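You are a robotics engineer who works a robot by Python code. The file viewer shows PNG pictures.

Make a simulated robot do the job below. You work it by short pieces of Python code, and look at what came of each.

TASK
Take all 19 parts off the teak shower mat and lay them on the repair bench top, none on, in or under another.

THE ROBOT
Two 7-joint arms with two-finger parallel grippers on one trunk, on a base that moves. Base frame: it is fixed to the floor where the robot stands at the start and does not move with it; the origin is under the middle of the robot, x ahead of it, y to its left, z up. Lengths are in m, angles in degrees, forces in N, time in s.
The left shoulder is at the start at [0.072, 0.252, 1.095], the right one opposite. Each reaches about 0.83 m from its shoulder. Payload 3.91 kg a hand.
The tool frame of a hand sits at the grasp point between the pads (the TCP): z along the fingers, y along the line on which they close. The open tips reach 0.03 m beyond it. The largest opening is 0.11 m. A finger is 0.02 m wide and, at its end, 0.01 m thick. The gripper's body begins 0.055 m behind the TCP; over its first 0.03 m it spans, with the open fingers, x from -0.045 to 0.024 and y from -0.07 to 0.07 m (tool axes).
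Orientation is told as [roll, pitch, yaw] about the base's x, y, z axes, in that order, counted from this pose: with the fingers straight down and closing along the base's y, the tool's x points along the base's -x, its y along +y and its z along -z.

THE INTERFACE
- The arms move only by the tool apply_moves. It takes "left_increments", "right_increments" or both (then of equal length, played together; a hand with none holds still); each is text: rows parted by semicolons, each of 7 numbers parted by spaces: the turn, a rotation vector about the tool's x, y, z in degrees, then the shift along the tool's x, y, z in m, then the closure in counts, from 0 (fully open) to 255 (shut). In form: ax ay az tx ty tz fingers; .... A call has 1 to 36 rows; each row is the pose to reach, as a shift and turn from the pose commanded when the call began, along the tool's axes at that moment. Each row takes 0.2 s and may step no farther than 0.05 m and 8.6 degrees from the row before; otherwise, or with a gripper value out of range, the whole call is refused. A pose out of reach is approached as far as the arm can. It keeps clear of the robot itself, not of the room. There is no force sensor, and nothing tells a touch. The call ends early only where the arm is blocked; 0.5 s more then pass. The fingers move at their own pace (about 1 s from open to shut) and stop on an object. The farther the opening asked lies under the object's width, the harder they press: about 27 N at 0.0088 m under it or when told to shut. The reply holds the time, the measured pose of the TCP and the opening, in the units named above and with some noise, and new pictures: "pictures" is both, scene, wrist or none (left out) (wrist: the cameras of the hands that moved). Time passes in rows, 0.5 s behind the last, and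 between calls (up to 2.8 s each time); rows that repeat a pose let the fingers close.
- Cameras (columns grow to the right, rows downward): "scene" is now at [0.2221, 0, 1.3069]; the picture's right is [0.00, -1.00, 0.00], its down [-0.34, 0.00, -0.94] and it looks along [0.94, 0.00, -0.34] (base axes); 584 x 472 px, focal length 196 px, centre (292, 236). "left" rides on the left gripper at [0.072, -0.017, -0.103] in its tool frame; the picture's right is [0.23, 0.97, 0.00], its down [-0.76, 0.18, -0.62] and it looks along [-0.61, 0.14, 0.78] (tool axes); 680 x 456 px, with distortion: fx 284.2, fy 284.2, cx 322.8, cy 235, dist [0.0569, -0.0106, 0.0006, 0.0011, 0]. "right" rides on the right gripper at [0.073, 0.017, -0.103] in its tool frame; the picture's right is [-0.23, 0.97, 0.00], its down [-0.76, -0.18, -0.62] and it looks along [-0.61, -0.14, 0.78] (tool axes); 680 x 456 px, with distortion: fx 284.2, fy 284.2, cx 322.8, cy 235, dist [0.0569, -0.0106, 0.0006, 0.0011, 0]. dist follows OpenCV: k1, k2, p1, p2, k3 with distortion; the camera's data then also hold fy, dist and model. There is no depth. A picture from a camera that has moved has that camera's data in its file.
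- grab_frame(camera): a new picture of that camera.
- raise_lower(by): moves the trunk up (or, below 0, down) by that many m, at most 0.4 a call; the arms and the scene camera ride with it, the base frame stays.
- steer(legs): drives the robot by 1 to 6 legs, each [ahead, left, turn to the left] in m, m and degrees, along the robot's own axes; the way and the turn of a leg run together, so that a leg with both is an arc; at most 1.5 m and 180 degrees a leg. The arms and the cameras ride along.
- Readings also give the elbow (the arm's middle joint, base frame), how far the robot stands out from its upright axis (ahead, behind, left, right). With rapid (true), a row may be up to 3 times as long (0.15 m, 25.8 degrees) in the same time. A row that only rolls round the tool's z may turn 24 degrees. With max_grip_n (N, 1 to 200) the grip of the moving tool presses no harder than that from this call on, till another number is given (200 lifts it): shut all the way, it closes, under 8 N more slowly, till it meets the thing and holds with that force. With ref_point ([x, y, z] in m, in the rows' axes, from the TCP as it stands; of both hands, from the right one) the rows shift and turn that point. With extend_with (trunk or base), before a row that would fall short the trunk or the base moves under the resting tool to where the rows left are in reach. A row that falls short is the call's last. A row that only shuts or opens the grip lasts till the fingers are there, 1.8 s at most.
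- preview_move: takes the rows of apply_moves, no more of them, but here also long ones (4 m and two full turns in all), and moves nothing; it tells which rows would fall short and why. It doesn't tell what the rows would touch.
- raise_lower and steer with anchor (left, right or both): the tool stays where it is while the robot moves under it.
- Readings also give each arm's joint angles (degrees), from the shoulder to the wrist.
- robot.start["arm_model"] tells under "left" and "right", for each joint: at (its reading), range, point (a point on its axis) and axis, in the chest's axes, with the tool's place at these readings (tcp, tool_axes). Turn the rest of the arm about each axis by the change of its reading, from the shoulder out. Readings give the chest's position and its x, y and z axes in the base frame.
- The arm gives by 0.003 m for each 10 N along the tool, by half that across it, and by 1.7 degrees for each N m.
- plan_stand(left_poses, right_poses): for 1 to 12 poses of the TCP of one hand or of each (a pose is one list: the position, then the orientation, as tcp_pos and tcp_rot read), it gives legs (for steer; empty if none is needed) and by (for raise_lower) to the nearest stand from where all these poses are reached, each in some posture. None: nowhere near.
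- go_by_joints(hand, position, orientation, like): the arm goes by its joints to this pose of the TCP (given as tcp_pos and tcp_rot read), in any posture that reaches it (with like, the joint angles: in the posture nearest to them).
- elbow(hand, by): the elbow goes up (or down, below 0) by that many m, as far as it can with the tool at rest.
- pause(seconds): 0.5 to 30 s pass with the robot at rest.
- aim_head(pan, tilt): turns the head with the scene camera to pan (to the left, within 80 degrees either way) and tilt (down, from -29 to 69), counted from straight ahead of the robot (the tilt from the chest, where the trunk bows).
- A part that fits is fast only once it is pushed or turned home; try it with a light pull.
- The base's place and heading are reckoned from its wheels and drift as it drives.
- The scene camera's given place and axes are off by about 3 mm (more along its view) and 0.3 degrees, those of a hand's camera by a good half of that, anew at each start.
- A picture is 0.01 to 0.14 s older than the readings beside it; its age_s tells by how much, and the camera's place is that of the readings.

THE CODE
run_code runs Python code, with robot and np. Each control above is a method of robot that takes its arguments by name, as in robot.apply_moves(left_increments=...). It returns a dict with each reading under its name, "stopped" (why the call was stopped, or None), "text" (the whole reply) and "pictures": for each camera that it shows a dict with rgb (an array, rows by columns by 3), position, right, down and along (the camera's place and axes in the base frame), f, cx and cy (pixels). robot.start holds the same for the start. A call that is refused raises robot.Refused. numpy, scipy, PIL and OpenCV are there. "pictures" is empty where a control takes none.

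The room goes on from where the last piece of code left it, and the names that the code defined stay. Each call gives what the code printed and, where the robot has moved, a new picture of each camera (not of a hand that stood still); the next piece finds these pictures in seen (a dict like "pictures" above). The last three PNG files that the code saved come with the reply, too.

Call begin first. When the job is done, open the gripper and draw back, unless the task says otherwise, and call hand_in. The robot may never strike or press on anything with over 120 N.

Request:
begin()

```text
The code runs in /workdir/runs/start0.
clock: 0.0
left_tcp_pos: [0.3542, 0.0893, 1.2827]
left_tcp_rot: [-0.1, 0.0, -0.1]
left_opening: 0.1101
left_joint angles: [164.4, 22.6, -77.6, 89.1, -45.1, 115.2, -98.2]
left_elbow: [0.2967, 0.3553, 1.3239]
right_tcp_pos: [0.3479, -0.2559, 1.2193]
right_tcp_rot: [0.0, 0.0, 0.0]
right_opening: 0.1098
right_joint angles: [22.6, 137.1, 44.9, 109.8, -35.0, 96.6, -133.7]
right_elbow: [0.1254, -0.4611, 1.35]
trunk travel left (down, up): [-0.36, 0.155]
robot x, y, heading: [0.0028, -0.0012, 0.1]
stands out: [0.402, 0.304, 0.424, 0.543]
chest position: [0.0541, -0.0, 1.1065]
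chest axes: [[0.8652, 0.0, -0.5014], [0.0, 1.0, 0.0], [0.5014, 0.0, 0.8652]]
head pan, tilt: [0.0, 20.1]
at 0 s; pictures: scene, right, left
```

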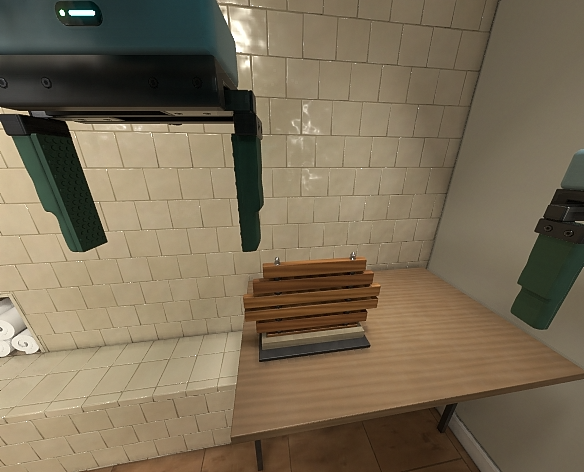

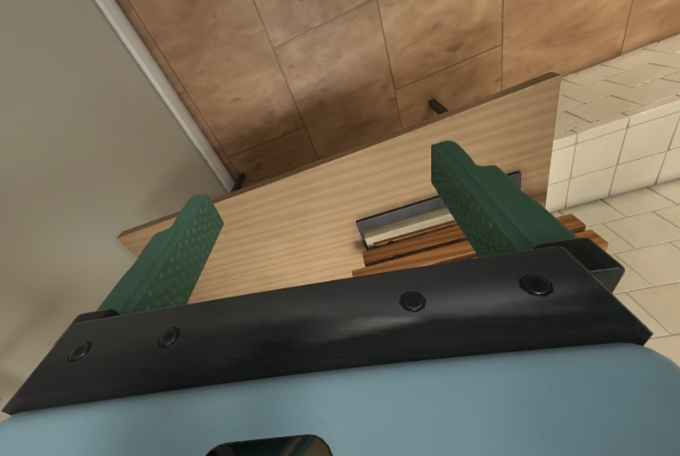

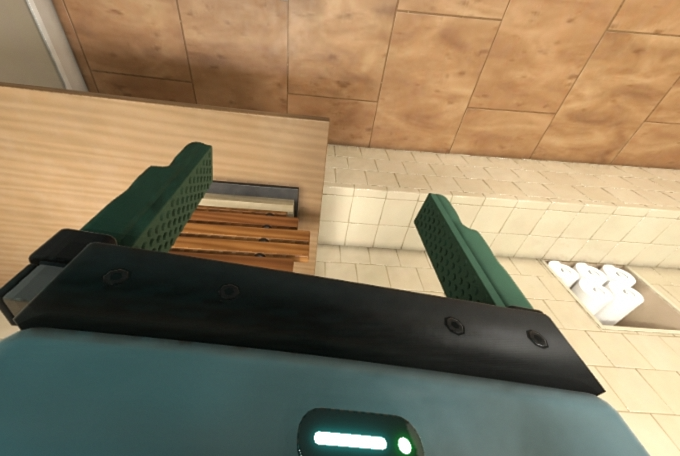

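```python
from PIL import Image
import json
s=robot.start
print(s.keys())
print(s['text'])
print(s['arm_model'])
for k,v in s['pictures'].items():
    print(k,{a:b for a,b in v.items() if a!='rgb'})
im=Image.fromarray(s['pictures']['scene']['rgb']).crop((220,230,420,390)).resize((1000,800),Image.LANCZOS); im.save('a.png')
```

```text
dict_keys(['stopped', 'text', 'clock', 'left_tcp_pos', 'left_tcp_rot', 'left_opening', 'left_joint angles', 'left_elbow', 'right_tcp_pos', 'right_tcp_rot', 'right_opening', 'right_joint angles', 'right_elbow', 'trunk travel left (down, up)', 'robot x, y, heading', 'stands out', 'chest position', 'chest axes', 'head pan, tilt', 'pictures', 'arm_model'])
clock: 0.0
left_tcp_pos: [0.3542, 0.0893, 1.2827]
left_tcp_rot: [-0.1, 0.0, -0.1]
left_opening: 0.1101
left_joint angles: [164.4, 22.6, -77.6, 89.1, -45.1, 115.2, -98.2]
left_elbow: [0.2967, 0.3553, 1.3239]
right_tcp_pos: [0.3479, -0.2559, 1.2193]
right_tcp_rot: [0.0, 0.0, 0.0]
right_opening: 0.1098
right_joint angles: [22.6, 137.1, 44.9, 109.8, -35.0, 96.6, -133.7]
right_elbow: [0.1254, -0.4611, 1.35]
trunk travel left (down, up): [-0.36, 0.155]
robot x, y, heading: [0.0028, -0.0012, 0.1]
stands out: [0.402, 0.304, 0.424, 0.543]
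chest position: [0.0541, -0.0, 1.1065]
chest axes: [[0.8652, 0.0, -0.5014], [0.0, 1.0, 0.0], [0.5014, 0.0, 0.8652]]
head pan, tilt: [0.0, 20.1]
{'left': {'at': [164.4, 22.65, -77.58, 89.13, -45.14, 115.16, -98.18], 'range': [[-66.0, 170.0], [-23.0, 147.0], [-147.0, 147.0], [2.0, 144.0], [-164.0, 164.0], [-115.0, 115.0], [-172.0, 172.0]], 'point': [[0.02, 0.182, 0.0], [0.02, 0.252, 0.0], [0.0448, 0.2904, 0.0887], [0.0994, 0.3531, 0.3084], [0.0969, 0.277, 0.3775], [0.0755, 0.09, 0.468], [0.1031, 0.0899, 0.4205]], 'axis': [[0.0, -1.0, 0.0], [-0.9631, 0.0, 0.269], [-0.2483, -0.385, -0.8889], [0.9629, -0.1985, -0.183], [0.1022, 0.8954, -0.4334], [0.8563, 0.1426, 0.4965], [-0.5017, 0.0011, 0.865]], 'slides': [False, False, False, False, False, False, False], 'tcp': [0.1709, 0.0898, 0.3037], 'tool_axes': [[-0.865, -0.0002, -0.5017], [0.0004, 1.0, -0.001], [0.5017, -0.0011, -0.865]]}, 'right': {'at': [22.63, 137.09, 44.93, 109.84, -35.0, 96.63, -133.75], 'range': [[-66.0, 170.0], [-23.0, 147.0], [-147.0, 147.0], [2.0, 144.0], [-164.0, 164.0], [-115.0, 115.0], [-172.0, 172.0]], 'point': [[0.02, -0.182, 0.0], [0.02, -0.252, 0.0], [-0.0081, -0.32, 0.0675], [-0.0597, -0.4631, 0.2465], [-0.0102, -0.4065, 0.3165], [0.1018, -0.2566, 0.4093], [0.1294, -0.2566, 0.3618]], 'axis': [[0.0, -1.0, 0.0], [-0.923, 0.0, -0.3848], [-0.2818, -0.6809, 0.676], [-0.8374, 0.5185, 0.1732], [0.5363, 0.7176, 0.4444], [-0.6251, 0.6914, -0.3622], [0.5014, 0.0001, -0.8652]], 'slides': [False, False, False, False, False, False, False], 'tcp': [0.1971, -0.2566, 0.245], 'tool_axes': [[-0.8652, 0.0, -0.5014], [-0.0001, 1.0, 0.0], [0.5014, 0.0001, -0.8652]]}}
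scene {'position': array([0.2221, 0.    , 1.3069]), 'right': array([ 0., -1.,  0.]), 'down': array([-0.3429,  0.    , -0.9394]), 'along': array([ 0.9394,  0.    , -0.3429]), 'f': 195.7, 'cx': 292.0, 'cy': 236.0, 'age_s': 0.04}
right {'position': array([ 0.2761, -0.2403,  1.3232]), 'right': array([ 0.2271,  0.9739, -0.0014]), 'down': array([ 0.7622, -0.1768,  0.6227]), 'along': array([ 0.6063, -0.1425, -0.7824]), 'f': 284.2, 'cx': 322.8, 'cy': 235.0, 'fy': 284.2, 'dist': array([ 0.0569, -0.0106,  0.0006,  0.0011,  0.    ]), 'model': 'radial', 'age_s': 0.026}
left {'position': array([0.2825, 0.0724, 1.3858]), 'right': array([-0.228 ,  0.9736, -0.0015]), 'down': array([0.7609, 0.1791, 0.6236]), 'along': array([ 0.6074,  0.1412, -0.7818]), 'f': 284.2, 'cx': 322.8, 'cy': 235.0, 'fy': 284.2, 'dist': array([ 0.0569, -0.0106,  0.0006,  0.0011,  0.    ]), 'model': 'radial', 'age_s': 0.039}
at 0 s; pictures: a.png
```

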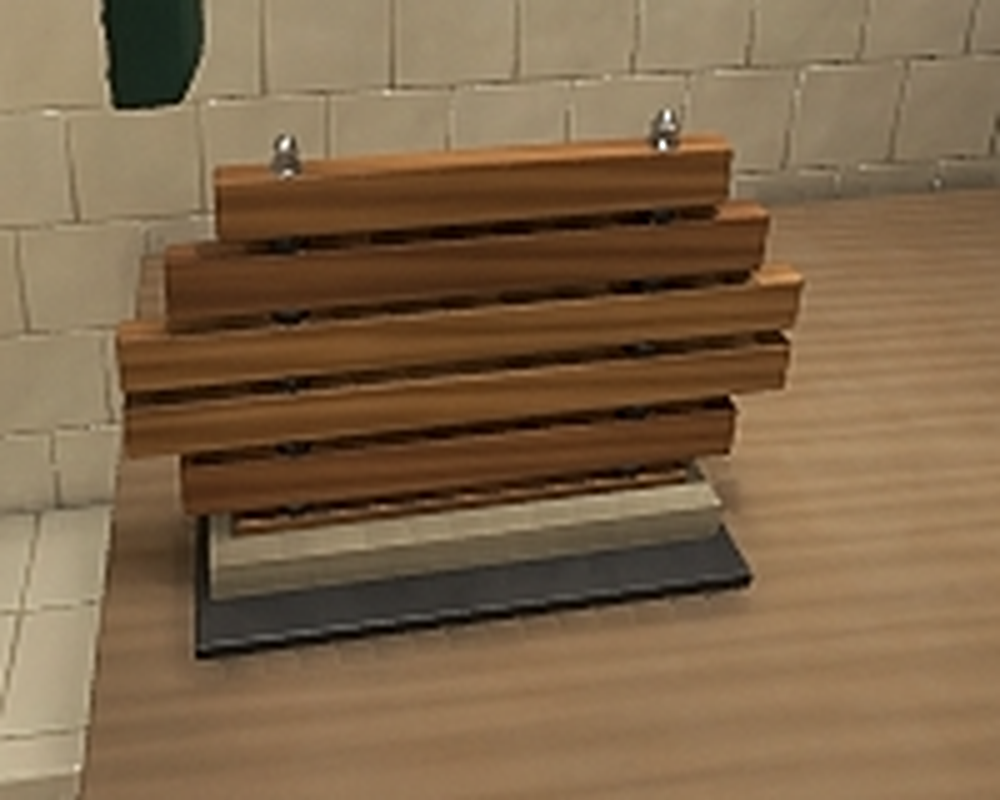

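```python
import cv2, time
from scipy.spatial.transform import Rotation as Rot
def ray(c,u,v):
    if 'dist' in c:
        K=np.array([[c['f'],0,c['cx']],[0,c['fy'],c['cy']],[0,0,1]])
        x,y=cv2.undistortPointsIter(np.array([[[u,v]]],float),K,np.array(c['dist']),None,None,(3,50,1e-9))[0,0]
    else:
        x,y=(u-c['cx'])/c['f'],(v-c['cy'])/c['f']
    d=c['right']*x+c['down']*y+c['along']
    return np.array(c['position']),d/np.linalg.norm(d)
def proj(c,P):
    p=np.array(P,float)-c['position']
    x,y,z=p@c['right'],p@c['down'],p@c['along']
    x,y=x/z,y/z
    if 'dist' in c:
        k1,k2,p1,p2,k3=c['dist']; r2=x*x+y*y; f=1+k1*r2+k2*r2*r2+k3*r2**3
        x,y=x*f+2*p1*x*y+p2*(r2+2*x*x), y*f+p1*(r2+2*y*y)+2*p2*x*y
    return np.array([c['cx']+c['f']*x,c['cy']+c['f']*y])
def tri(obs):
    A=np.zeros((3,3));b=np.zeros(3);rs=[]
    for c,u,v in obs:
        o,d=ray(c,u,v);M=np.eye(3)-np.outer(d,d);A+=M;b+=M@o;rs.append((o,M))
    P=np.linalg.solve(A,b)
    return P,[round(float(np.linalg.norm(M@(P-o))),4) for o,M in rs]
def onz(c,u,v,z):
    o,d=ray(c,u,v);return o+d*(z-o[2])/d[2]
def crop(c,box,k,name):
    im=Image.fromarray(c['rgb']).crop(box); im=im.resize((im.width*k,im.height*k),Image.BICUBIC); im.save(name)
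np.set_printoptions(precision=4,suppress=True)
P0=s['pictures']
print('corner FL',tri([(P0['scene'],231,438),(P0['right'],560,74),(P0['left'],329,121)]))
print('base FL',tri([(P0['scene'],259,360),(P0['right'],521,172),(P0['left'],299,187)]))
print('base FR',tri([(P0['scene'],370,345),(P0['right'],356,221)]))
print('corner FR',tri([(P0['scene'],584,374),(P0['right'],117,236)]))
```

```text
corner FL (array([0.4654, 0.1286, 0.7584]), [0.002, 0.0012, 0.0009])
base FL (array([0.6304, 0.0936, 0.7737]), [0.0026, 0.0024, 0.0036])
base FR (array([ 0.6952, -0.2538,  0.7553]), [0.0028, 0.0028])
corner FR (array([ 0.6469, -0.9194,  0.6871]), [0.0048, 0.0048])
at 0 s; pictures: none, as the robot has not moved
```

```python
c=P0['scene']
for n,(u,v) in dict(FL=(231,438),FR=(583,373),BL=(248,281),BR=(427,267),bFL=(259,361),bFR=(370,346)).items(): print(n,onz(c,u,v,0.756))
r=robot.aim_head(pan=-30,tilt=45); Image.fromarray(r['pictures']['scene']['rgb']).resize((1168,944)).save('a.png'); cA=r['pictures']['scene']
r=robot.aim_head(pan=-5,tilt=45); Image.fromarray(r['pictures']['scene']['rgb']).resize((1168,944)).save('b.png'); cB=r['pictures']['scene']
print(r['text'])
```

```text
FL [0.4678 0.1308 0.756 ]
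FR [ 0.6072 -0.8187  0.756 ]
BL [1.0703 0.2216 0.756 ]
BR [ 1.2137 -0.7729  0.756 ]
bFL [0.643  0.0985 0.756 ]
bFR [ 0.6944 -0.2521  0.756 ]
clock: 2.0
left_tcp_pos: [0.3542, 0.0893, 1.2827]
left_tcp_rot: [-0.1, 0.0, -0.1]
left_opening: 0.1101
left_joint angles: [164.4, 22.6, -77.6, 89.1, -45.1, 115.2, -98.2]
left_elbow: [0.2967, 0.3553, 1.3239]
right_tcp_pos: [0.3479, -0.2559, 1.2193]
right_tcp_rot: [0.0, 0.0, 0.0]
right_opening: 0.1098
right_joint angles: [22.6, 137.1, 44.9, 109.8, -35.0, 96.6, -133.7]
right_elbow: [0.1254, -0.4611, 1.35]
trunk travel left (down, up): [-0.36, 0.155]
robot x, y, heading: [0.0028, -0.0012, 0.1]
stands out: [0.402, 0.304, 0.424, 0.543]
chest position: [0.0541, -0.0, 1.1065]
chest axes: [[0.8652, 0.0, -0.5014], [0.0, 1.0, 0.0], [0.5014, 0.0, 0.8652]]
head pan, tilt: [0.0, 20.1]
cut short: leg 1
at 2 s; pictures: scene, a.png, b.png
```

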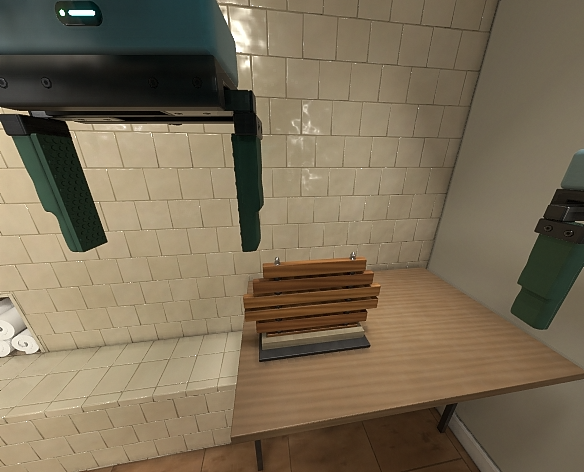

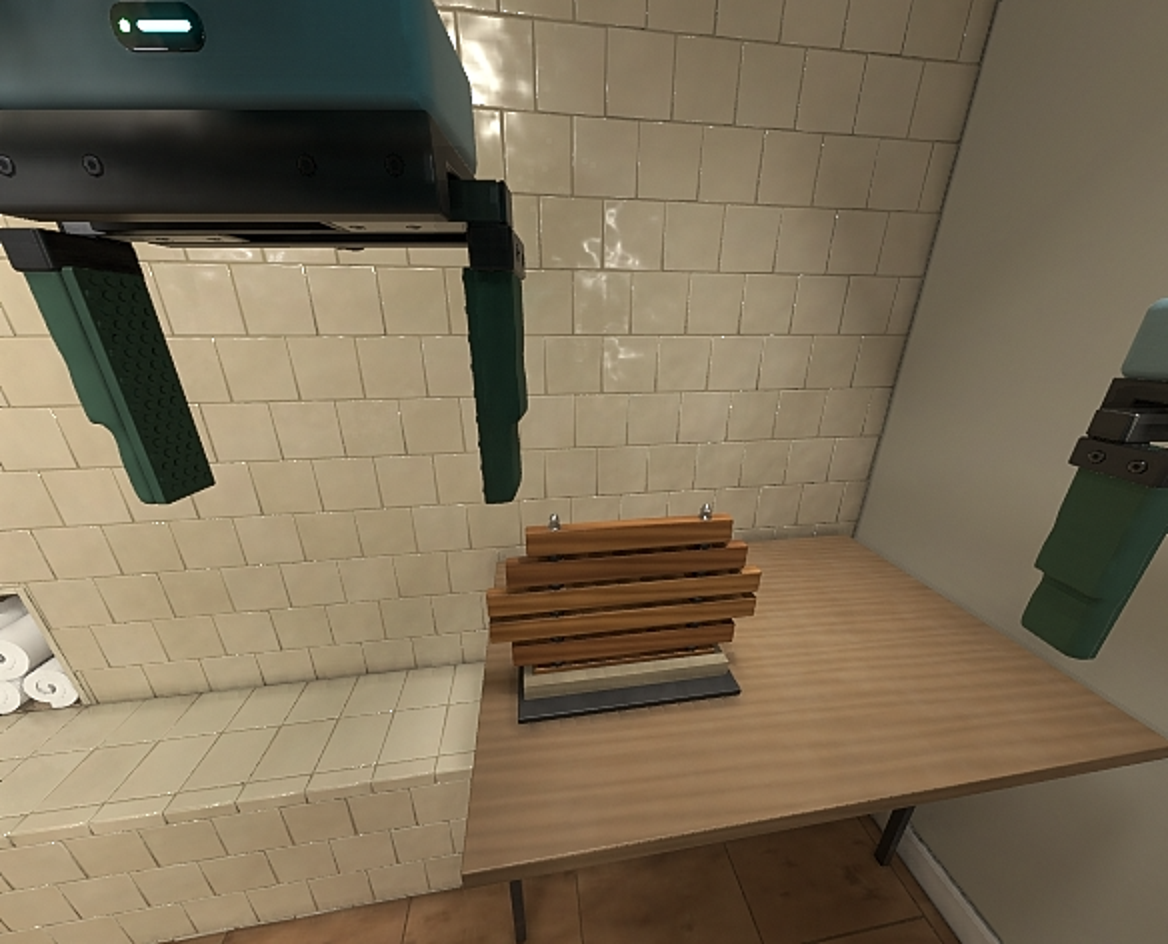

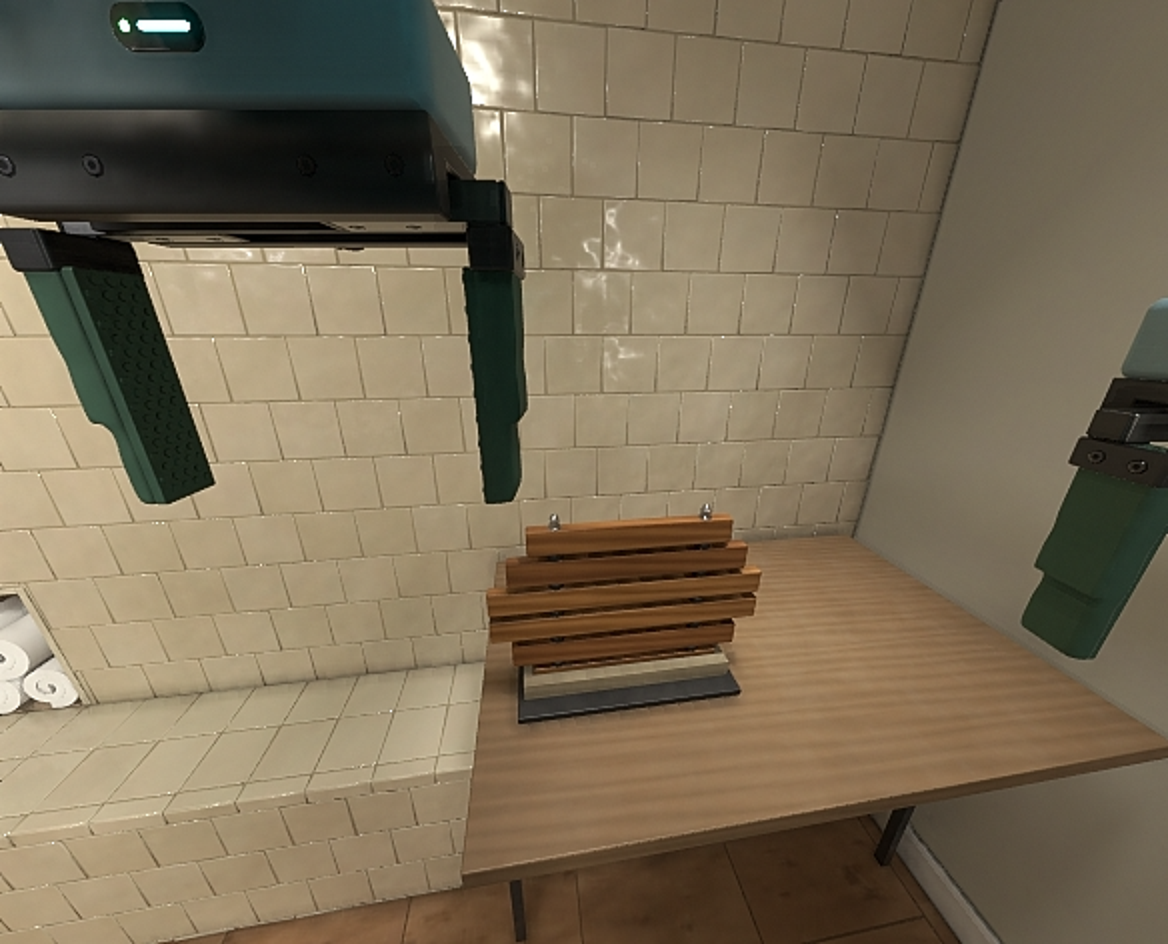

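```python
print(r['stopped'])
R0=np.diag([-1.,1,-1])
def RR(rpy): return Rot.from_euler('xyz',rpy,degrees=True).as_matrix()@R0
def RPY(R): return Rot.from_matrix(R@R0.T).as_euler('xyz',degrees=True)
ST={'r':r}; GR={'left':0,'right':0}
def upd(r): ST['r']=r; return r
def pose(h):
    r=ST['r']; return np.array(r[h+'_tcp_pos'],float),RR(r[h+'_tcp_rot'])
def cnt(w): return int(round(np.clip(255*(1-w/0.11),0,255)))
def mkrows(h,wps,step=0.03,astep=7,g=None,start=None):
    p0,Ra=pose(h) if start is None else start
    rows=[];pp,Rp=p0,Ra
    g=GR[h] if g is None else g
    for p,R in wps:
        p=np.array(p,float); R=Rp if R is None else R
        rv=Rot.from_matrix(Rp.T@R).as_rotvec()
        n=max(1,int(np.ceil(max(np.linalg.norm(p-pp)/step,np.degrees(np.linalg.norm(rv))/astep))))
        for i in range(1,n+1):
            pi=pp+(p-pp)*i/n; Ri=Rp@Rot.from_rotvec(rv*i/n).as_matrix()
            rows.append((pi,Ri,g))
        pp,Rp=p,R
    return rows
def fmt(rows,p0,Ra):
    return '; '.join(' '.join('%.5f'%x for x in list(Rot.from_matrix(Ra.T@R).as_rotvec(degrees=True))+list(Ra.T@(p-p0)))+' %d'%g for p,R,g in rows)
def show(h):
    r=ST['r'];print(h,r[h+'_tcp_pos'],r[h+'_tcp_rot'],'open',r[h+'_opening'],'J',r[h+'_joint angles'],'t',r['clock'],'STOP:'+str(r['stopped']) if r['stopped'] else '')
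def prev(h,wps):
    p0,Ra=pose(h); rows=mkrows(h,wps,step=0.1,astep=20)
    r=robot.preview_move(**{h+'_increments':fmt(rows,p0,Ra)}); return r['text']
print(prev('left',[([0.35,0.33,1.15],RR([0,0,0]))]))
p0,Ra=pose('left')
r=upd(robot.apply_moves(left_increments=fmt(mkrows('left',[([0.35,0.33,1.15],RR([0,0,0]))]),p0,Ra)));print(r['text'])
r=upd(robot.aim_head(pan=-15,tilt=40)); print(r['stopped'],r['head pan, tilt'])
```

```text
None
every row is in reach
clock: 4.5
left_tcp_pos: [0.3493, 0.3309, 1.1508]
left_tcp_rot: [-0.2, 0.0, -0.1]
left_opening: 0.1101
left_joint angles: [159.0, 68.3, -87.6, 119.0, -56.1, 115.2, -121.2]
left_elbow: [0.1881, 0.5504, 1.1906]
right_tcp_pos: [0.3478, -0.2557, 1.2191]
right_tcp_rot: [0.0, 0.0, 0.0]
right_opening: 0.1098
right_joint angles: [22.4, 137.0, 44.8, 110.2, -35.2, 96.3, -133.7]
right_elbow: [0.126, -0.4631, 1.351]
left joints allow a turn about the tool's z of: [50.0, -290.0]
trunk travel left (down, up): [-0.36, 0.155]
robot x, y, heading: [0.0028, -0.0012, 0.1]
stands out: [0.4, 0.303, 0.618, 0.543]
chest position: [0.0538, 0.0002, 1.1076]
chest axes: [[0.8667, -0.0001, -0.4989], [0.0001, 1.0, -0.0001], [0.4989, 0.0001, 0.8667]]
head pan, tilt: [0.0, 20.0]
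None [-15.0, 40.1]
at 6 s; pictures: scene, left
```

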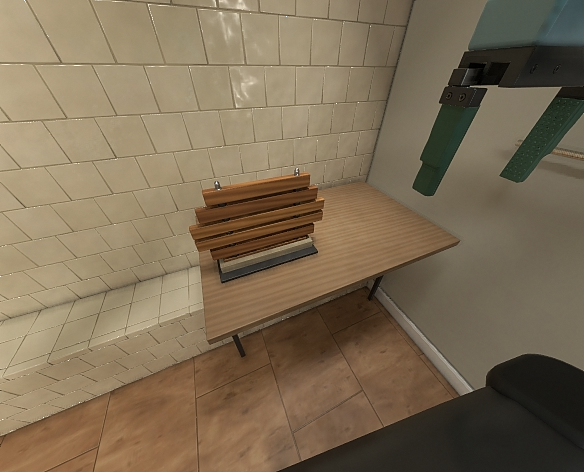

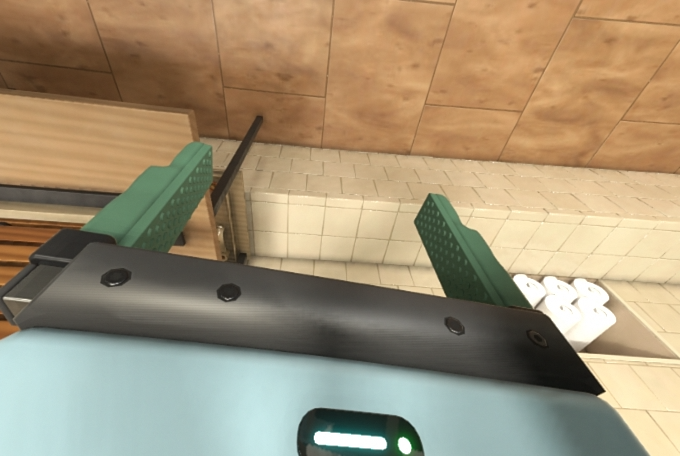

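```python
r=upd(robot.steer(legs=[[0,0,8.3],[0.01,-0.17,0]])); print(r['text'])
r=upd(robot.aim_head(pan=0,tilt=60)); Image.fromarray(r['pictures']['scene']['rgb']).resize((1168,944)).save('a.png')
r=upd(robot.aim_head(pan=0,tilt=35)); cC=r['pictures']['scene']; crop(cC,(192,130,392,300),5,'b.png')
```

```text
clock: 8.6
left_tcp_pos: [0.3324, 0.2082, 1.1508]
left_tcp_rot: [-0.1, -0.1, 8.4]
left_opening: 0.1101
left_joint angles: [159.1, 68.2, -87.6, 119.0, -56.1, 115.3, -121.1]
left_elbow: [0.1368, 0.3999, 1.1949]
right_tcp_pos: [0.4174, -0.3726, 1.2185]
right_tcp_rot: [0.0, 0.0, 8.4]
right_opening: 0.1098
right_joint angles: [22.4, 137.0, 44.8, 110.2, -35.1, 96.3, -133.7]
right_elbow: [0.2268, -0.6103, 1.3497]
trunk travel left (down, up): [-0.362, 0.152]
robot x, y, heading: [0.0361, -0.1654, 8.4]
stands out: [0.4, 0.303, 0.619, 0.543]
chest position: [0.0896, -0.1622, 1.1077]
chest axes: [[0.8574, 0.1267, -0.4988], [-0.1466, 0.9892, -0.0007], [0.4934, 0.0737, 0.8667]]
head pan, tilt: [-15.0, 40.1]
at 11 s; pictures: scene, right, left, a.png, b.png
```

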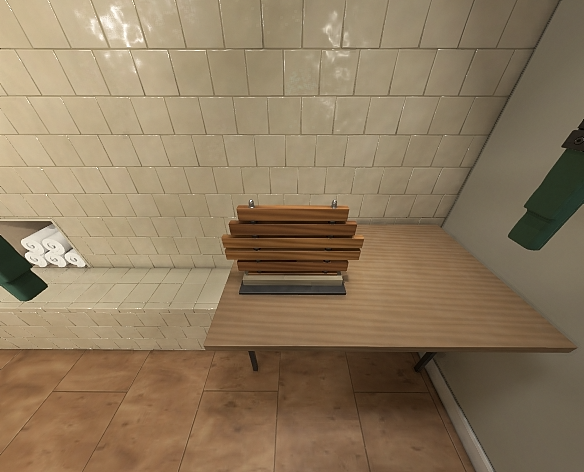

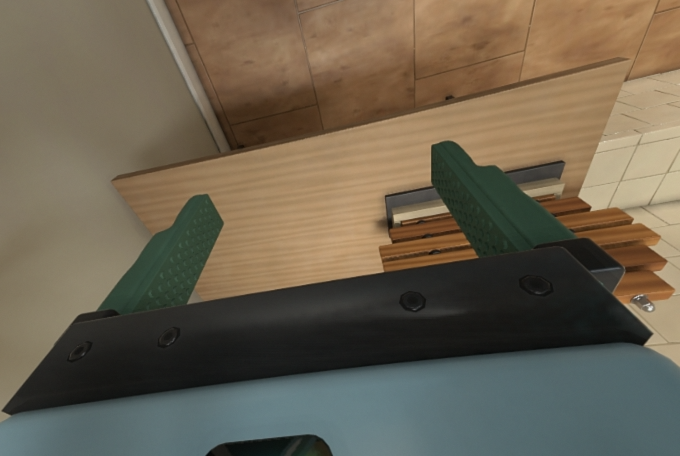

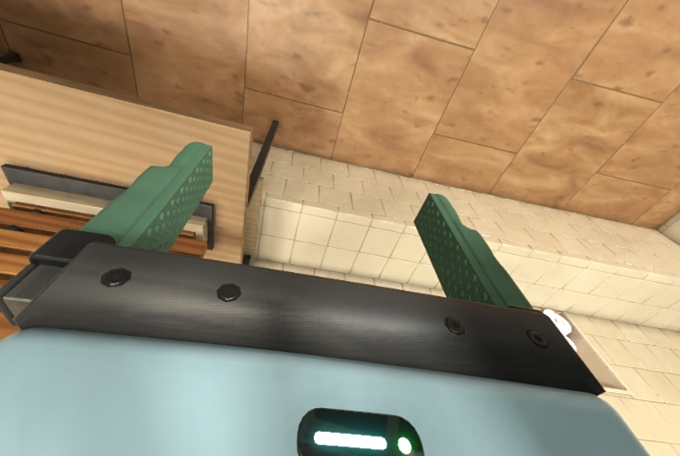

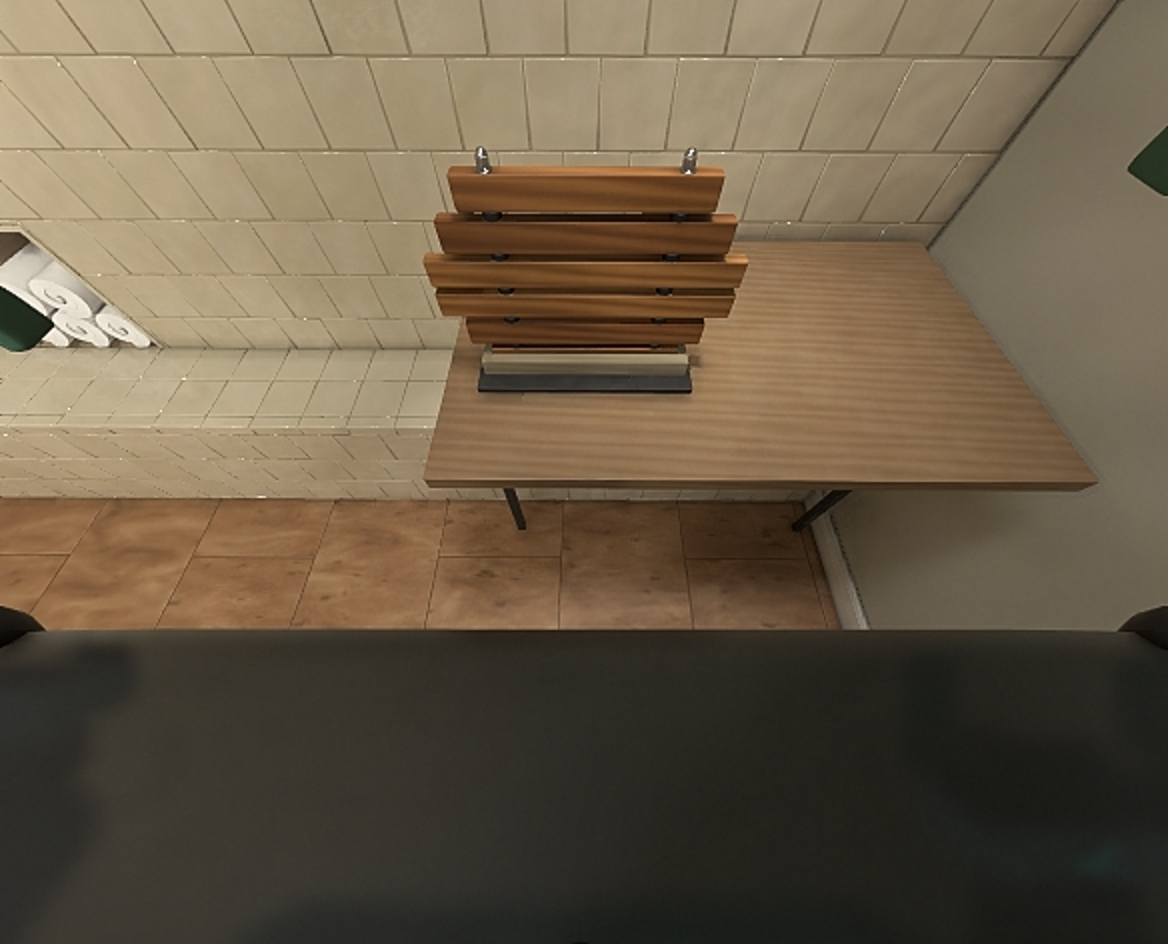

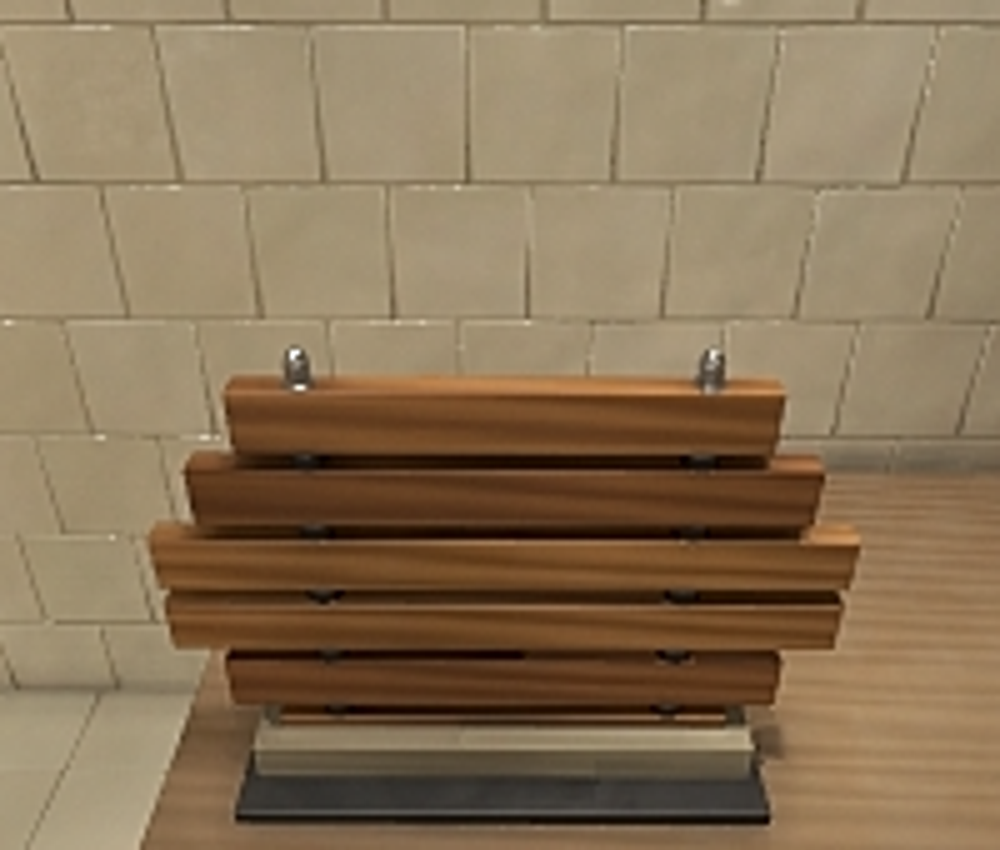

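```python
RW=Rot.from_euler('z',8.4,degrees=True).as_matrix(); OW=np.array([0.0361,-0.1654,0])
def toW(p): return RW.T@(np.array(p,float)-OW)
def toB(p): return RW@np.array(p,float)+OW
def camW(c):
    d=dict(c); d['position']=toW(c['position'])
    for k in('right','down','along'): d[k]=RW.T@np.array(c[k])
    return d
def pose(h):
    r=ST['r']; return toW(r[h+'_tcp_pos']),RW.T@RR(r[h+'_tcp_rot'])
def show(h):
    r=ST['r'];p,R=pose(h);print(h,p,RPY(R).round(1),'open',r[h+'_opening'],'J',r[h+'_joint angles'],'el',toW(r[h+'_elbow']).round(2),'t',r['clock'],'STOP:'+str(r['stopped']) if r['stopped'] else '')
def grab(n):
    return camW(robot.grab_frame(camera=n)['pictures'][n])
class Bad(Exception): pass
def play(h,rows,**kw):
    while rows:
        p0,Ra=pose(h); part,rows=rows[:36],rows[36:]
        r=upd(robot.apply_moves(**{h+'_increments':fmt(part,p0,Ra)},**kw)); GR[h]=part[-1][2]
        extra=[l for l in r['text'].split('\n') if l.split(':')[0] not in KNOWN]
        if extra: print('  !',extra)
        if r['stopped']: show(h); raise Bad(r['stopped'])
    return r
KNOWN=set(s.keys())|{"left joints allow a turn about the tool's z of","right joints allow a turn about the tool's z of"}
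def go(h,wps,step=0.03,astep=7,g=None,**kw):
    return play(h,mkrows(h,wps,step,astep,g),**kw)
A=camW(P0['scene']);B=camW(cC)
print('nutL top',tri([(A,220+286/5-.5,230+135/5-.5),(B,192+296/5-.5,130+346/5-.5)]))
print('nutR top',tri([(A,220+666/5-.5,230+110/5-.5),(B,192+712/5-.5,130+348/5-.5)]))
print('slat1 TL',tri([(A,220+217/5-.5,230+182/5-.5),(B,192+225/5-.5,130+393/5-.5)]))
print('slat1 TR',tri([(A,220+733/5-.5,230+150/5-.5),(B,192+786/5-.5,130+395/5-.5)]))
print('base FL',tri([(A,220+196/5-.5,230+659/5-.5),(B,192+236/5-.5,130+823/5-.5)]))
print('base FR',tri([(A,220+752/5-.5,230+584/5-.5),(B,192+770/5-.5,130+824/5-.5)]))
for n,(u,v) in dict(FL=(205,346),FR=(577,347),BR=(441,225)).items(): print(n,onz(B,u,v,0.756))
show('left');show('right')
```

```text
nutL top (array([0.7037, 0.1065, 1.0656]), [0.0002, 0.0002])
nutR top (array([ 0.702 , -0.1171,  1.066 ]), [0.0004, 0.0004])
slat1 TL (array([0.6938, 0.146 , 1.0434]), [0.0007, 0.0007])
slat1 TR (array([ 0.6958, -0.1595,  1.0405]), [0.0002, 0.0002])
base FL (array([0.6406, 0.1736, 0.751 ]), [0.0011, 0.0011])
base FR (array([ 0.6413, -0.1842,  0.7498]), [0.0009, 0.0009])
FL [0.4688 0.2225 0.756 ]
FR [ 0.4684 -0.7482  0.756 ]
BR [ 1.0715 -0.7686  0.756 ]
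left [0.3473 0.3254 1.1498] [-0.1 -0.1 -0. ] open 0.1101 J [159.1, 68.2, -87.6, 119.0, -56.1, 115.3, -121.1] el [0.19 0.55 1.19] t 11.1 
right [ 0.3463 -0.2635  1.2183] [0. 0. 0.] open 0.1098 J [22.4, 137.0, 44.8, 110.2, -35.1, 96.3, -133.7] el [ 0.13 -0.47  1.35] t 11.1
at 11 s; pictures: none, as the robot has not moved
```

```python
r=upd(robot.raise_lower(by=0.12)); print(r['text'])
def PB(p,rpy):
    return list(np.round(toB(p),4))+list(np.round(RPY(RW@RR(rpy)),1))
L=lambda ps:[[float(x) for x in p] for p in ps]
print(robot.plan_stand(right_poses=L([PB([0.703,-0.117,1.08],[0,0,0]),PB([0.703,-0.117,1.13],[0,0,0]),PB([0.703,0,1.13],[0,0,90]),PB([0.703,0,0.84],[0,0,90])]),left_poses=L([PB([0.703,0.107,1.08],[0,0,0]),PB([0.703,0.107,1.13],[0,0,0])]))['text'])
```

```text
clock: 13.1
left_tcp_pos: [0.3337, 0.2063, 1.2694]
left_tcp_rot: [-0.1, 0.0, 8.4]
left_opening: 0.1101
left_joint angles: [135.3, 64.8, -83.5, 113.3, -62.5, 115.1, -124.5]
left_elbow: [0.1261, 0.3862, 1.3174]
right_tcp_pos: [0.4179, -0.3744, 1.3373]
right_tcp_rot: [0.0, 0.0, 8.4]
right_opening: 0.1098
right_joint angles: [-0.4, 138.3, 46.9, 105.2, -39.3, 95.1, -135.3]
right_elbow: [0.2217, -0.6057, 1.4775]
trunk travel left (down, up): [-0.482, 0.032]
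robot x, y, heading: [0.0363, -0.1659, 8.4]
stands out: [0.402, 0.28, 0.61, 0.538]
chest position: [0.0462, -0.1702, 1.2343]
chest axes: [[0.9559, 0.1416, -0.2574], [-0.1465, 0.9892, 0.0], [0.2546, 0.0377, 0.9663]]
head pan, tilt: [0.1, 35.0]
legs: [[0.225, 0.075, 0.0]]
by: 0.0
at 13 s; pictures: scene, right, left
```

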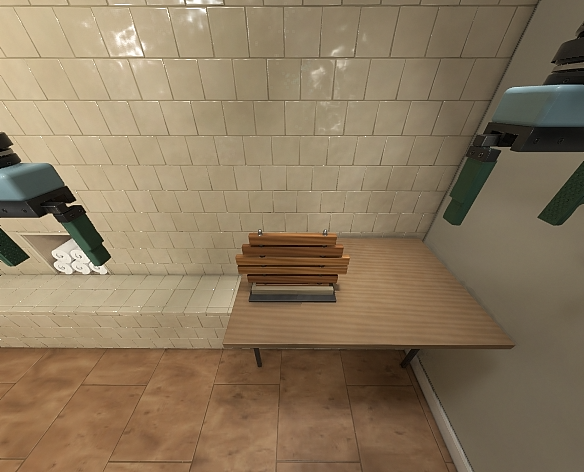

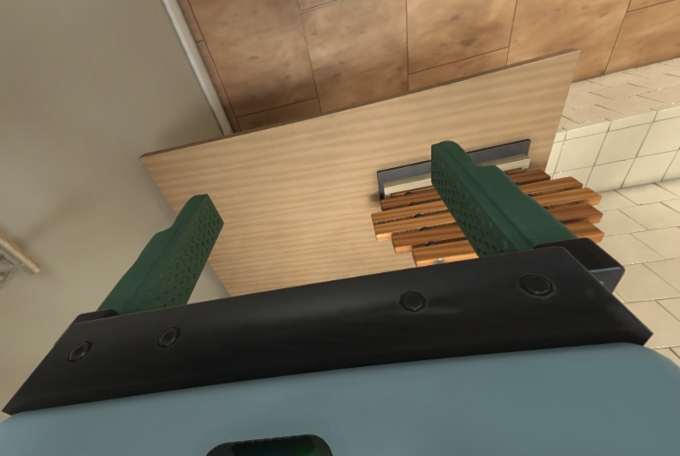

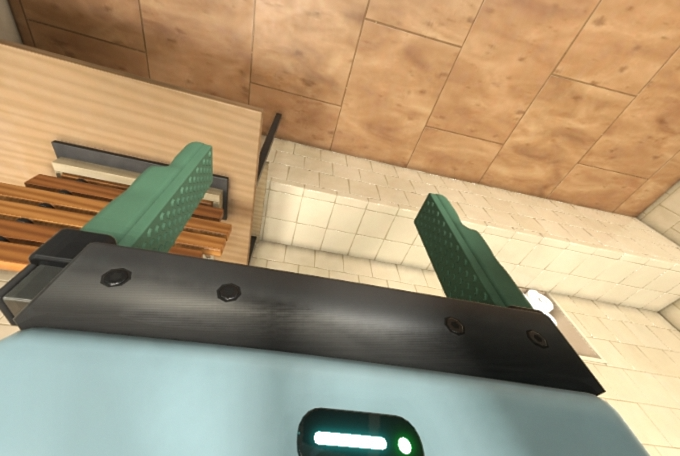

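```python
print(prev('right',[([0.38,-0.25,1.2],RR([0,30,0]))]))
go('right',[([0.38,-0.25,1.2],RR([0,25,0]))]); show('right')
c1=grab('right')
AM=s['arm_model']
def FK(h,q,chest=None):
    m=AM[h]; R=np.eye(3); t=np.zeros(3); pts=[]
    for i in range(7):
        a=np.array(m['axis'][i]);a=a/np.linalg.norm(a); pt=np.array(m['point'][i])
        pts.append(R@pt+t)
        Ri=Rot.from_rotvec(a*np.radians(q[i]-m['at'][i])).as_matrix()
        t=R@(pt-Ri@pt)+t; R=R@Ri
    p=R@np.array(m['tcp'])+t; Rt=R@np.array(m['tool_axes']).T
    cp,cR=chest if chest else chestW()
    return cp+cR@p,cR@Rt,[cp+cR@x for x in pts]
def chestW():
    r=ST['r']; return toW(r['chest position']),RW.T@np.array(r['chest axes']).T
print(FK('right',ST['r']['right_joint angles'])[:2],pose('right'))
```

```text
every row is in reach
right [ 0.377  -0.2494  1.2012] [-0.3 25.1 -0. ] open 0.1098 J [-26.5, 141.9, 48.2, 100.8, -37.7, 96.2, -135.9] el [ 0.23 -0.45  1.42] t 14.6 
(array([ 0.3788, -0.2493,  1.2016]), array([[-0.906 , -0.0013, -0.4233],
       [ 0.0003,  1.    , -0.0035],
       [ 0.4233, -0.0034, -0.906 ]])) (array([ 0.377 , -0.2494,  1.2012]), array([[-0.9056, -0.0022, -0.4242],
       [ 0.    ,  1.    , -0.0052],
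       [ 0.4242, -0.0047, -0.9056]]))
at 15 s; pictures: scene, right
```

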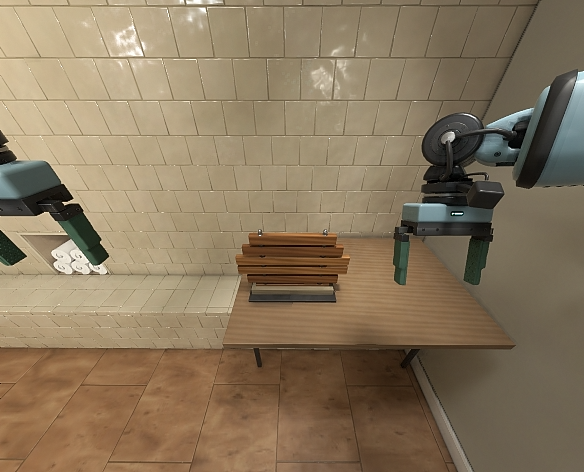

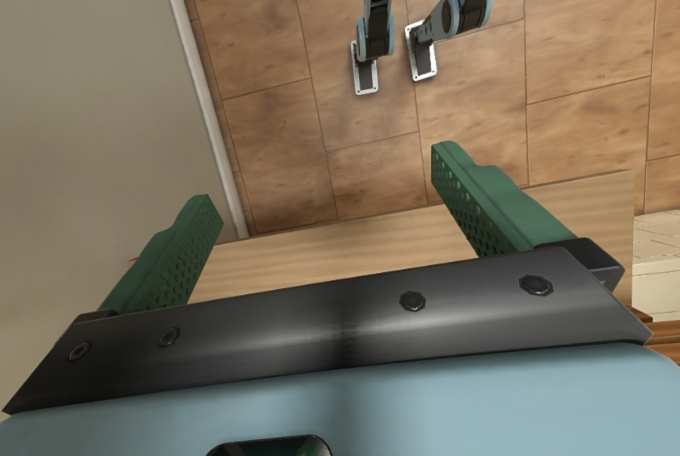

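```python
print('toe',onz(c1,367,93,0.02),onz(c1,425,78,0.02))
from scipy.optimize import least_squares
def IK(h,p,R,q0,chest=None,wq=0.0005,margin=3):
    rg=np.array(AM[h]['range']); lo=rg[:,0]+margin; hi=rg[:,1]-margin
    q0=np.clip(np.array(q0,float),lo+.01,hi-.01)
    def f(q):
        pp,Rr,_=FK(h,q,chest)
        return np.r_[(pp-p)*10,Rot.from_matrix(Rr@R.T).as_rotvec(),wq*np.radians(q-q0)*10]
    o=least_squares(f,q0,bounds=(lo,hi),max_nfev=60)
    e=f(o.x); return o.x,np.linalg.norm(e[:3])/10,np.degrees(np.linalg.norm(e[3:6]))
def tilt(th,az=0,up=True):
    # fingers tilted th from straight down toward azimuth az; camera above if up
    R=Rot.from_euler('z',az,degrees=True).as_matrix()@RR([0,-th,0])
    return R@Rot.from_euler('z',180,degrees=True).as_matrix() if up else R
cp,cR=chestW(); print(cp)
qs=[[0,60,0,80,0,60,0],[30,40,30,90,-30,80,-100],[30,40,-30,90,30,-60,100],[0,130,45,100,-38,96,-135]]
def best(h,p,R,ch):
    res=[IK(h,np.array(p),R,q,ch) for q in qs]
    res.sort(key=lambda x:round(x[1]+x[2]*0.002,3)); return res[0]
for dx in (0.16,0.22):
  ch=(cp+[dx,0,0],cR)
  for n,p,R in [('nut',[0.703,-0.117,1.12],RR([0,0,0])),('slatTop',[0.703,0,1.13],RR([0,0,90])),('slatLow',[0.703,0,0.85],RR([0,0,90])),('spLow',[0.703,-0.117,0.82],tilt(55)),('spHigh',[0.703,-0.117,1.1],tilt(55)),('put',[0.55,-0.1,0.775],tilt(55)),('putslat',[0.75,-0.5,0.79],RR([0,0,0]))]:
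    q,e,a=best('right',p,R,ch); print(dx,n,q.round(0),round(e,3),round(a,1))
```

```text
toe [ 0.0959 -0.1262  0.02  ] [0.097  0.1034 0.02  ]
[ 0.0094 -0.0066  1.2324]
0.16 nut [  98.   18.  -63.   77.   77. -112.   55.] 0.0 0.0
0.16 slatTop [106.   1. -73.  61. -98. 106. 148.] 0.0 0.0
0.16 slatLow [  77.   -3.  -71.   50. -124.   86.  139.] 0.0 0.0
0.16 spLow [  44.   22.  -60.   92.  -14.  -62. -111.] 0.0 0.0
0.16 spHigh [ 114.   33. -104.  117.   37.  -78.  -84.] 0.0 0.0
0.16 put [  15.   19.  -52.  107.  -37.  -62. -114.] 0.0 0.0
0.16 putslat [ 78.  26. -61.  11.  69. -65. -17.] 0.004 4.0
0.22 nut [  97.   24.  -65.   93.   84. -112.   67.] 0.0 0.0
0.22 slatTop [104.   7. -72.  79. -94. 107. 162.] 0.0 0.0
0.22 slatLow [  68.    3.  -66.   71. -132.   95.  148.] 0.0 0.0
0.22 spLow [  33.   23.  -55.  103.  -20.  -66. -115.] 0.0 0.0
0.22 spHigh [  76.   30.  -64.  129. -161.  103.   71.] 0.0 0.0
0.22 put [   2.   17.  -48.  113.  -45.  -59. -117.] 0.0 0.0
0.22 putslat [ 58.  38. -33.  48.  49. -82.  -5.] 0.0 0.0
at 15 s; pictures: none, as the robot has not moved
```

```python
go('right',[([0.36,-0.25,1.22],RR([0,0,0]))])
r=upd(robot.steer(legs=[[0.19,0,0]])); print(r['text']); 
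r=upd(robot.aim_head(pan=0,tilt=42)); cD=camW(r['pictures']['scene']); crop(cD,(172,130,412,330),5,'a.png')
show('left');show('right');print(chestW())
```

```text
clock: 18.1
left_tcp_pos: [0.5182, 0.2364, 1.2719]
left_tcp_rot: [-0.1, -0.1, 8.6]
left_opening: 0.1101
left_joint angles: [135.7, 64.8, -83.2, 113.3, -62.3, 115.3, -124.4]
left_elbow: [0.3145, 0.419, 1.3171]
right_tcp_pos: [0.6177, -0.331, 1.2199]
right_tcp_rot: [0.1, -0.3, 8.2]
right_opening: 0.1098
right_joint angles: [-12.9, 133.4, 48.6, 118.4, -51.7, 81.8, -125.8]
right_elbow: [0.4567, -0.591, 1.4364]
trunk travel left (down, up): [-0.481, 0.034]
robot x, y, heading: [0.2244, -0.1469, 8.4]
stands out: [0.414, 0.28, 0.61, 0.556]
chest position: [0.2333, -0.1406, 1.2329]
chest axes: [[0.955, 0.1443, -0.259], [-0.1494, 0.9888, 0.0], [0.2561, 0.0387, 0.9659]]
head pan, tilt: [0.1, 35.0]
left [0.537  0.3263 1.2712] [-0.1 -0.1  0.2] open 0.1101 J [135.7, 64.8, -83.2, 113.3, -62.3, 115.3, -124.4] el [0.36 0.54 1.32] t 19.1 
right [ 0.5526 -0.2481  1.219 ] [ 0.2 -0.2 -0.2] open 0.1098 J [-13.0, 133.4, 48.6, 118.4, -51.7, 81.8, -125.8] el [ 0.35 -0.48  1.44] t 19.1 
(array([ 0.1998, -0.0053,  1.2337]), array([[ 0.9656, -0.0034,  0.2597],
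       [ 0.0032,  1.    ,  0.0009],
       [-0.2598,  0.    ,  0.9657]]))
at 19 s; pictures: scene, right, left, a.png
```

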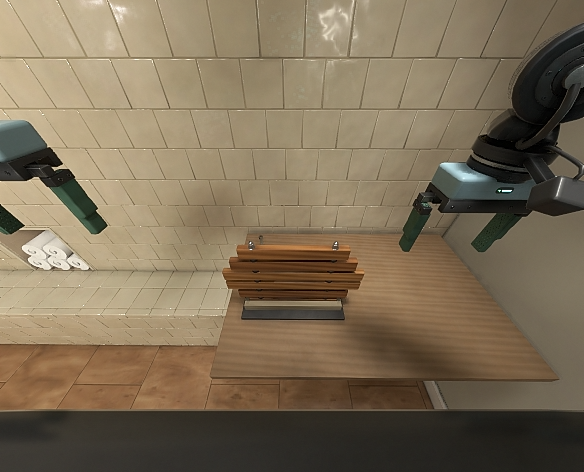

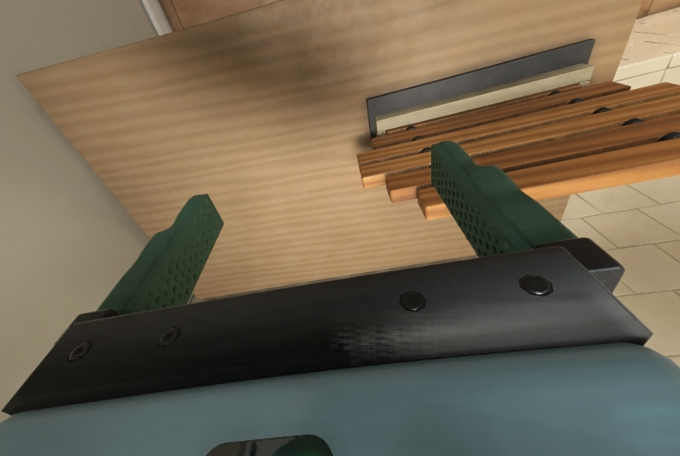

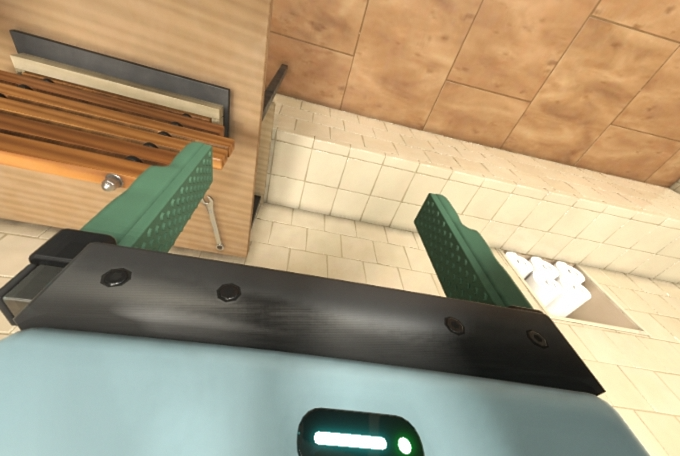

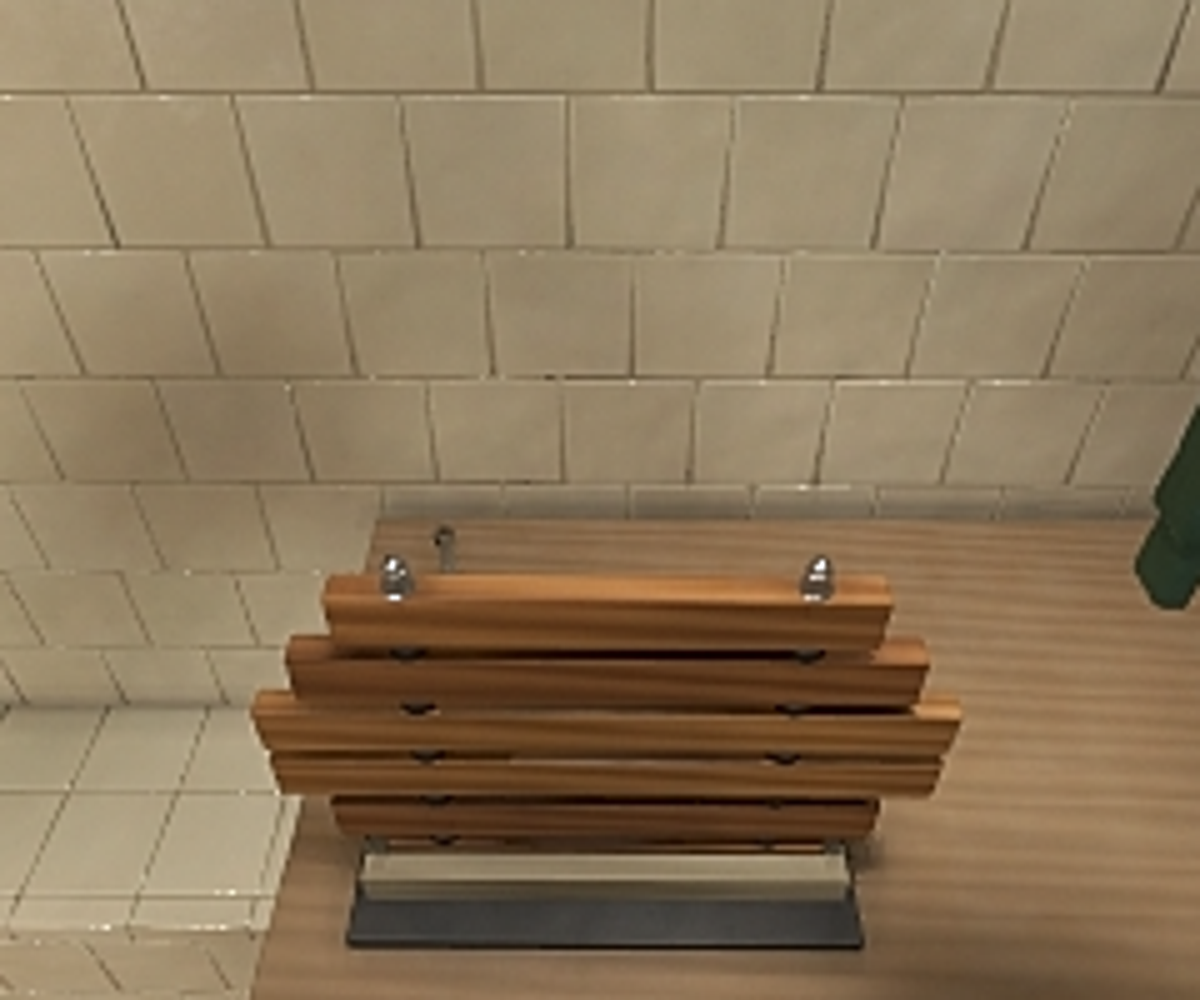

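```python
print(prev('right',[([0.69,-0.125,1.125],RR([0,0,0]))]))
go('right',[([0.66,-0.125,1.2],RR([0,0,0])),([0.69,-0.125,1.125],RR([0,0,0]))]); show('right')
n1=grab('right'); print(proj(n1,[0.703,-0.117,1.066])); crop(n1,(200,60,480,270),4,'a.png')
```

```text
right hand would fall short: row 3 (row 3: joint 2 at its end (1 is at the shoulder); short by 0.041 m and 0.0 degrees; another posture of the arm reaches the last pose; with extend_with the robot looks for a place from which the rows are in reach)
  ! ['right hand out of reach, approached as far as the arm can: row 6 (row 6: joint 2 at its end (1 is at the shoulder); short by 0.03 m and 0.0 degrees)']
right [ 0.6419 -0.1483  1.2043] [ 0.1 -0.2  0.2] open 0.1098 J [-52.2, 146.7, 88.9, 97.9, -69.7, 98.3, -114.1] el [ 0.49 -0.41  1.34] t 21.0 
[370.5207 180.0956]
at 21 s; pictures: scene, right, a.png
```

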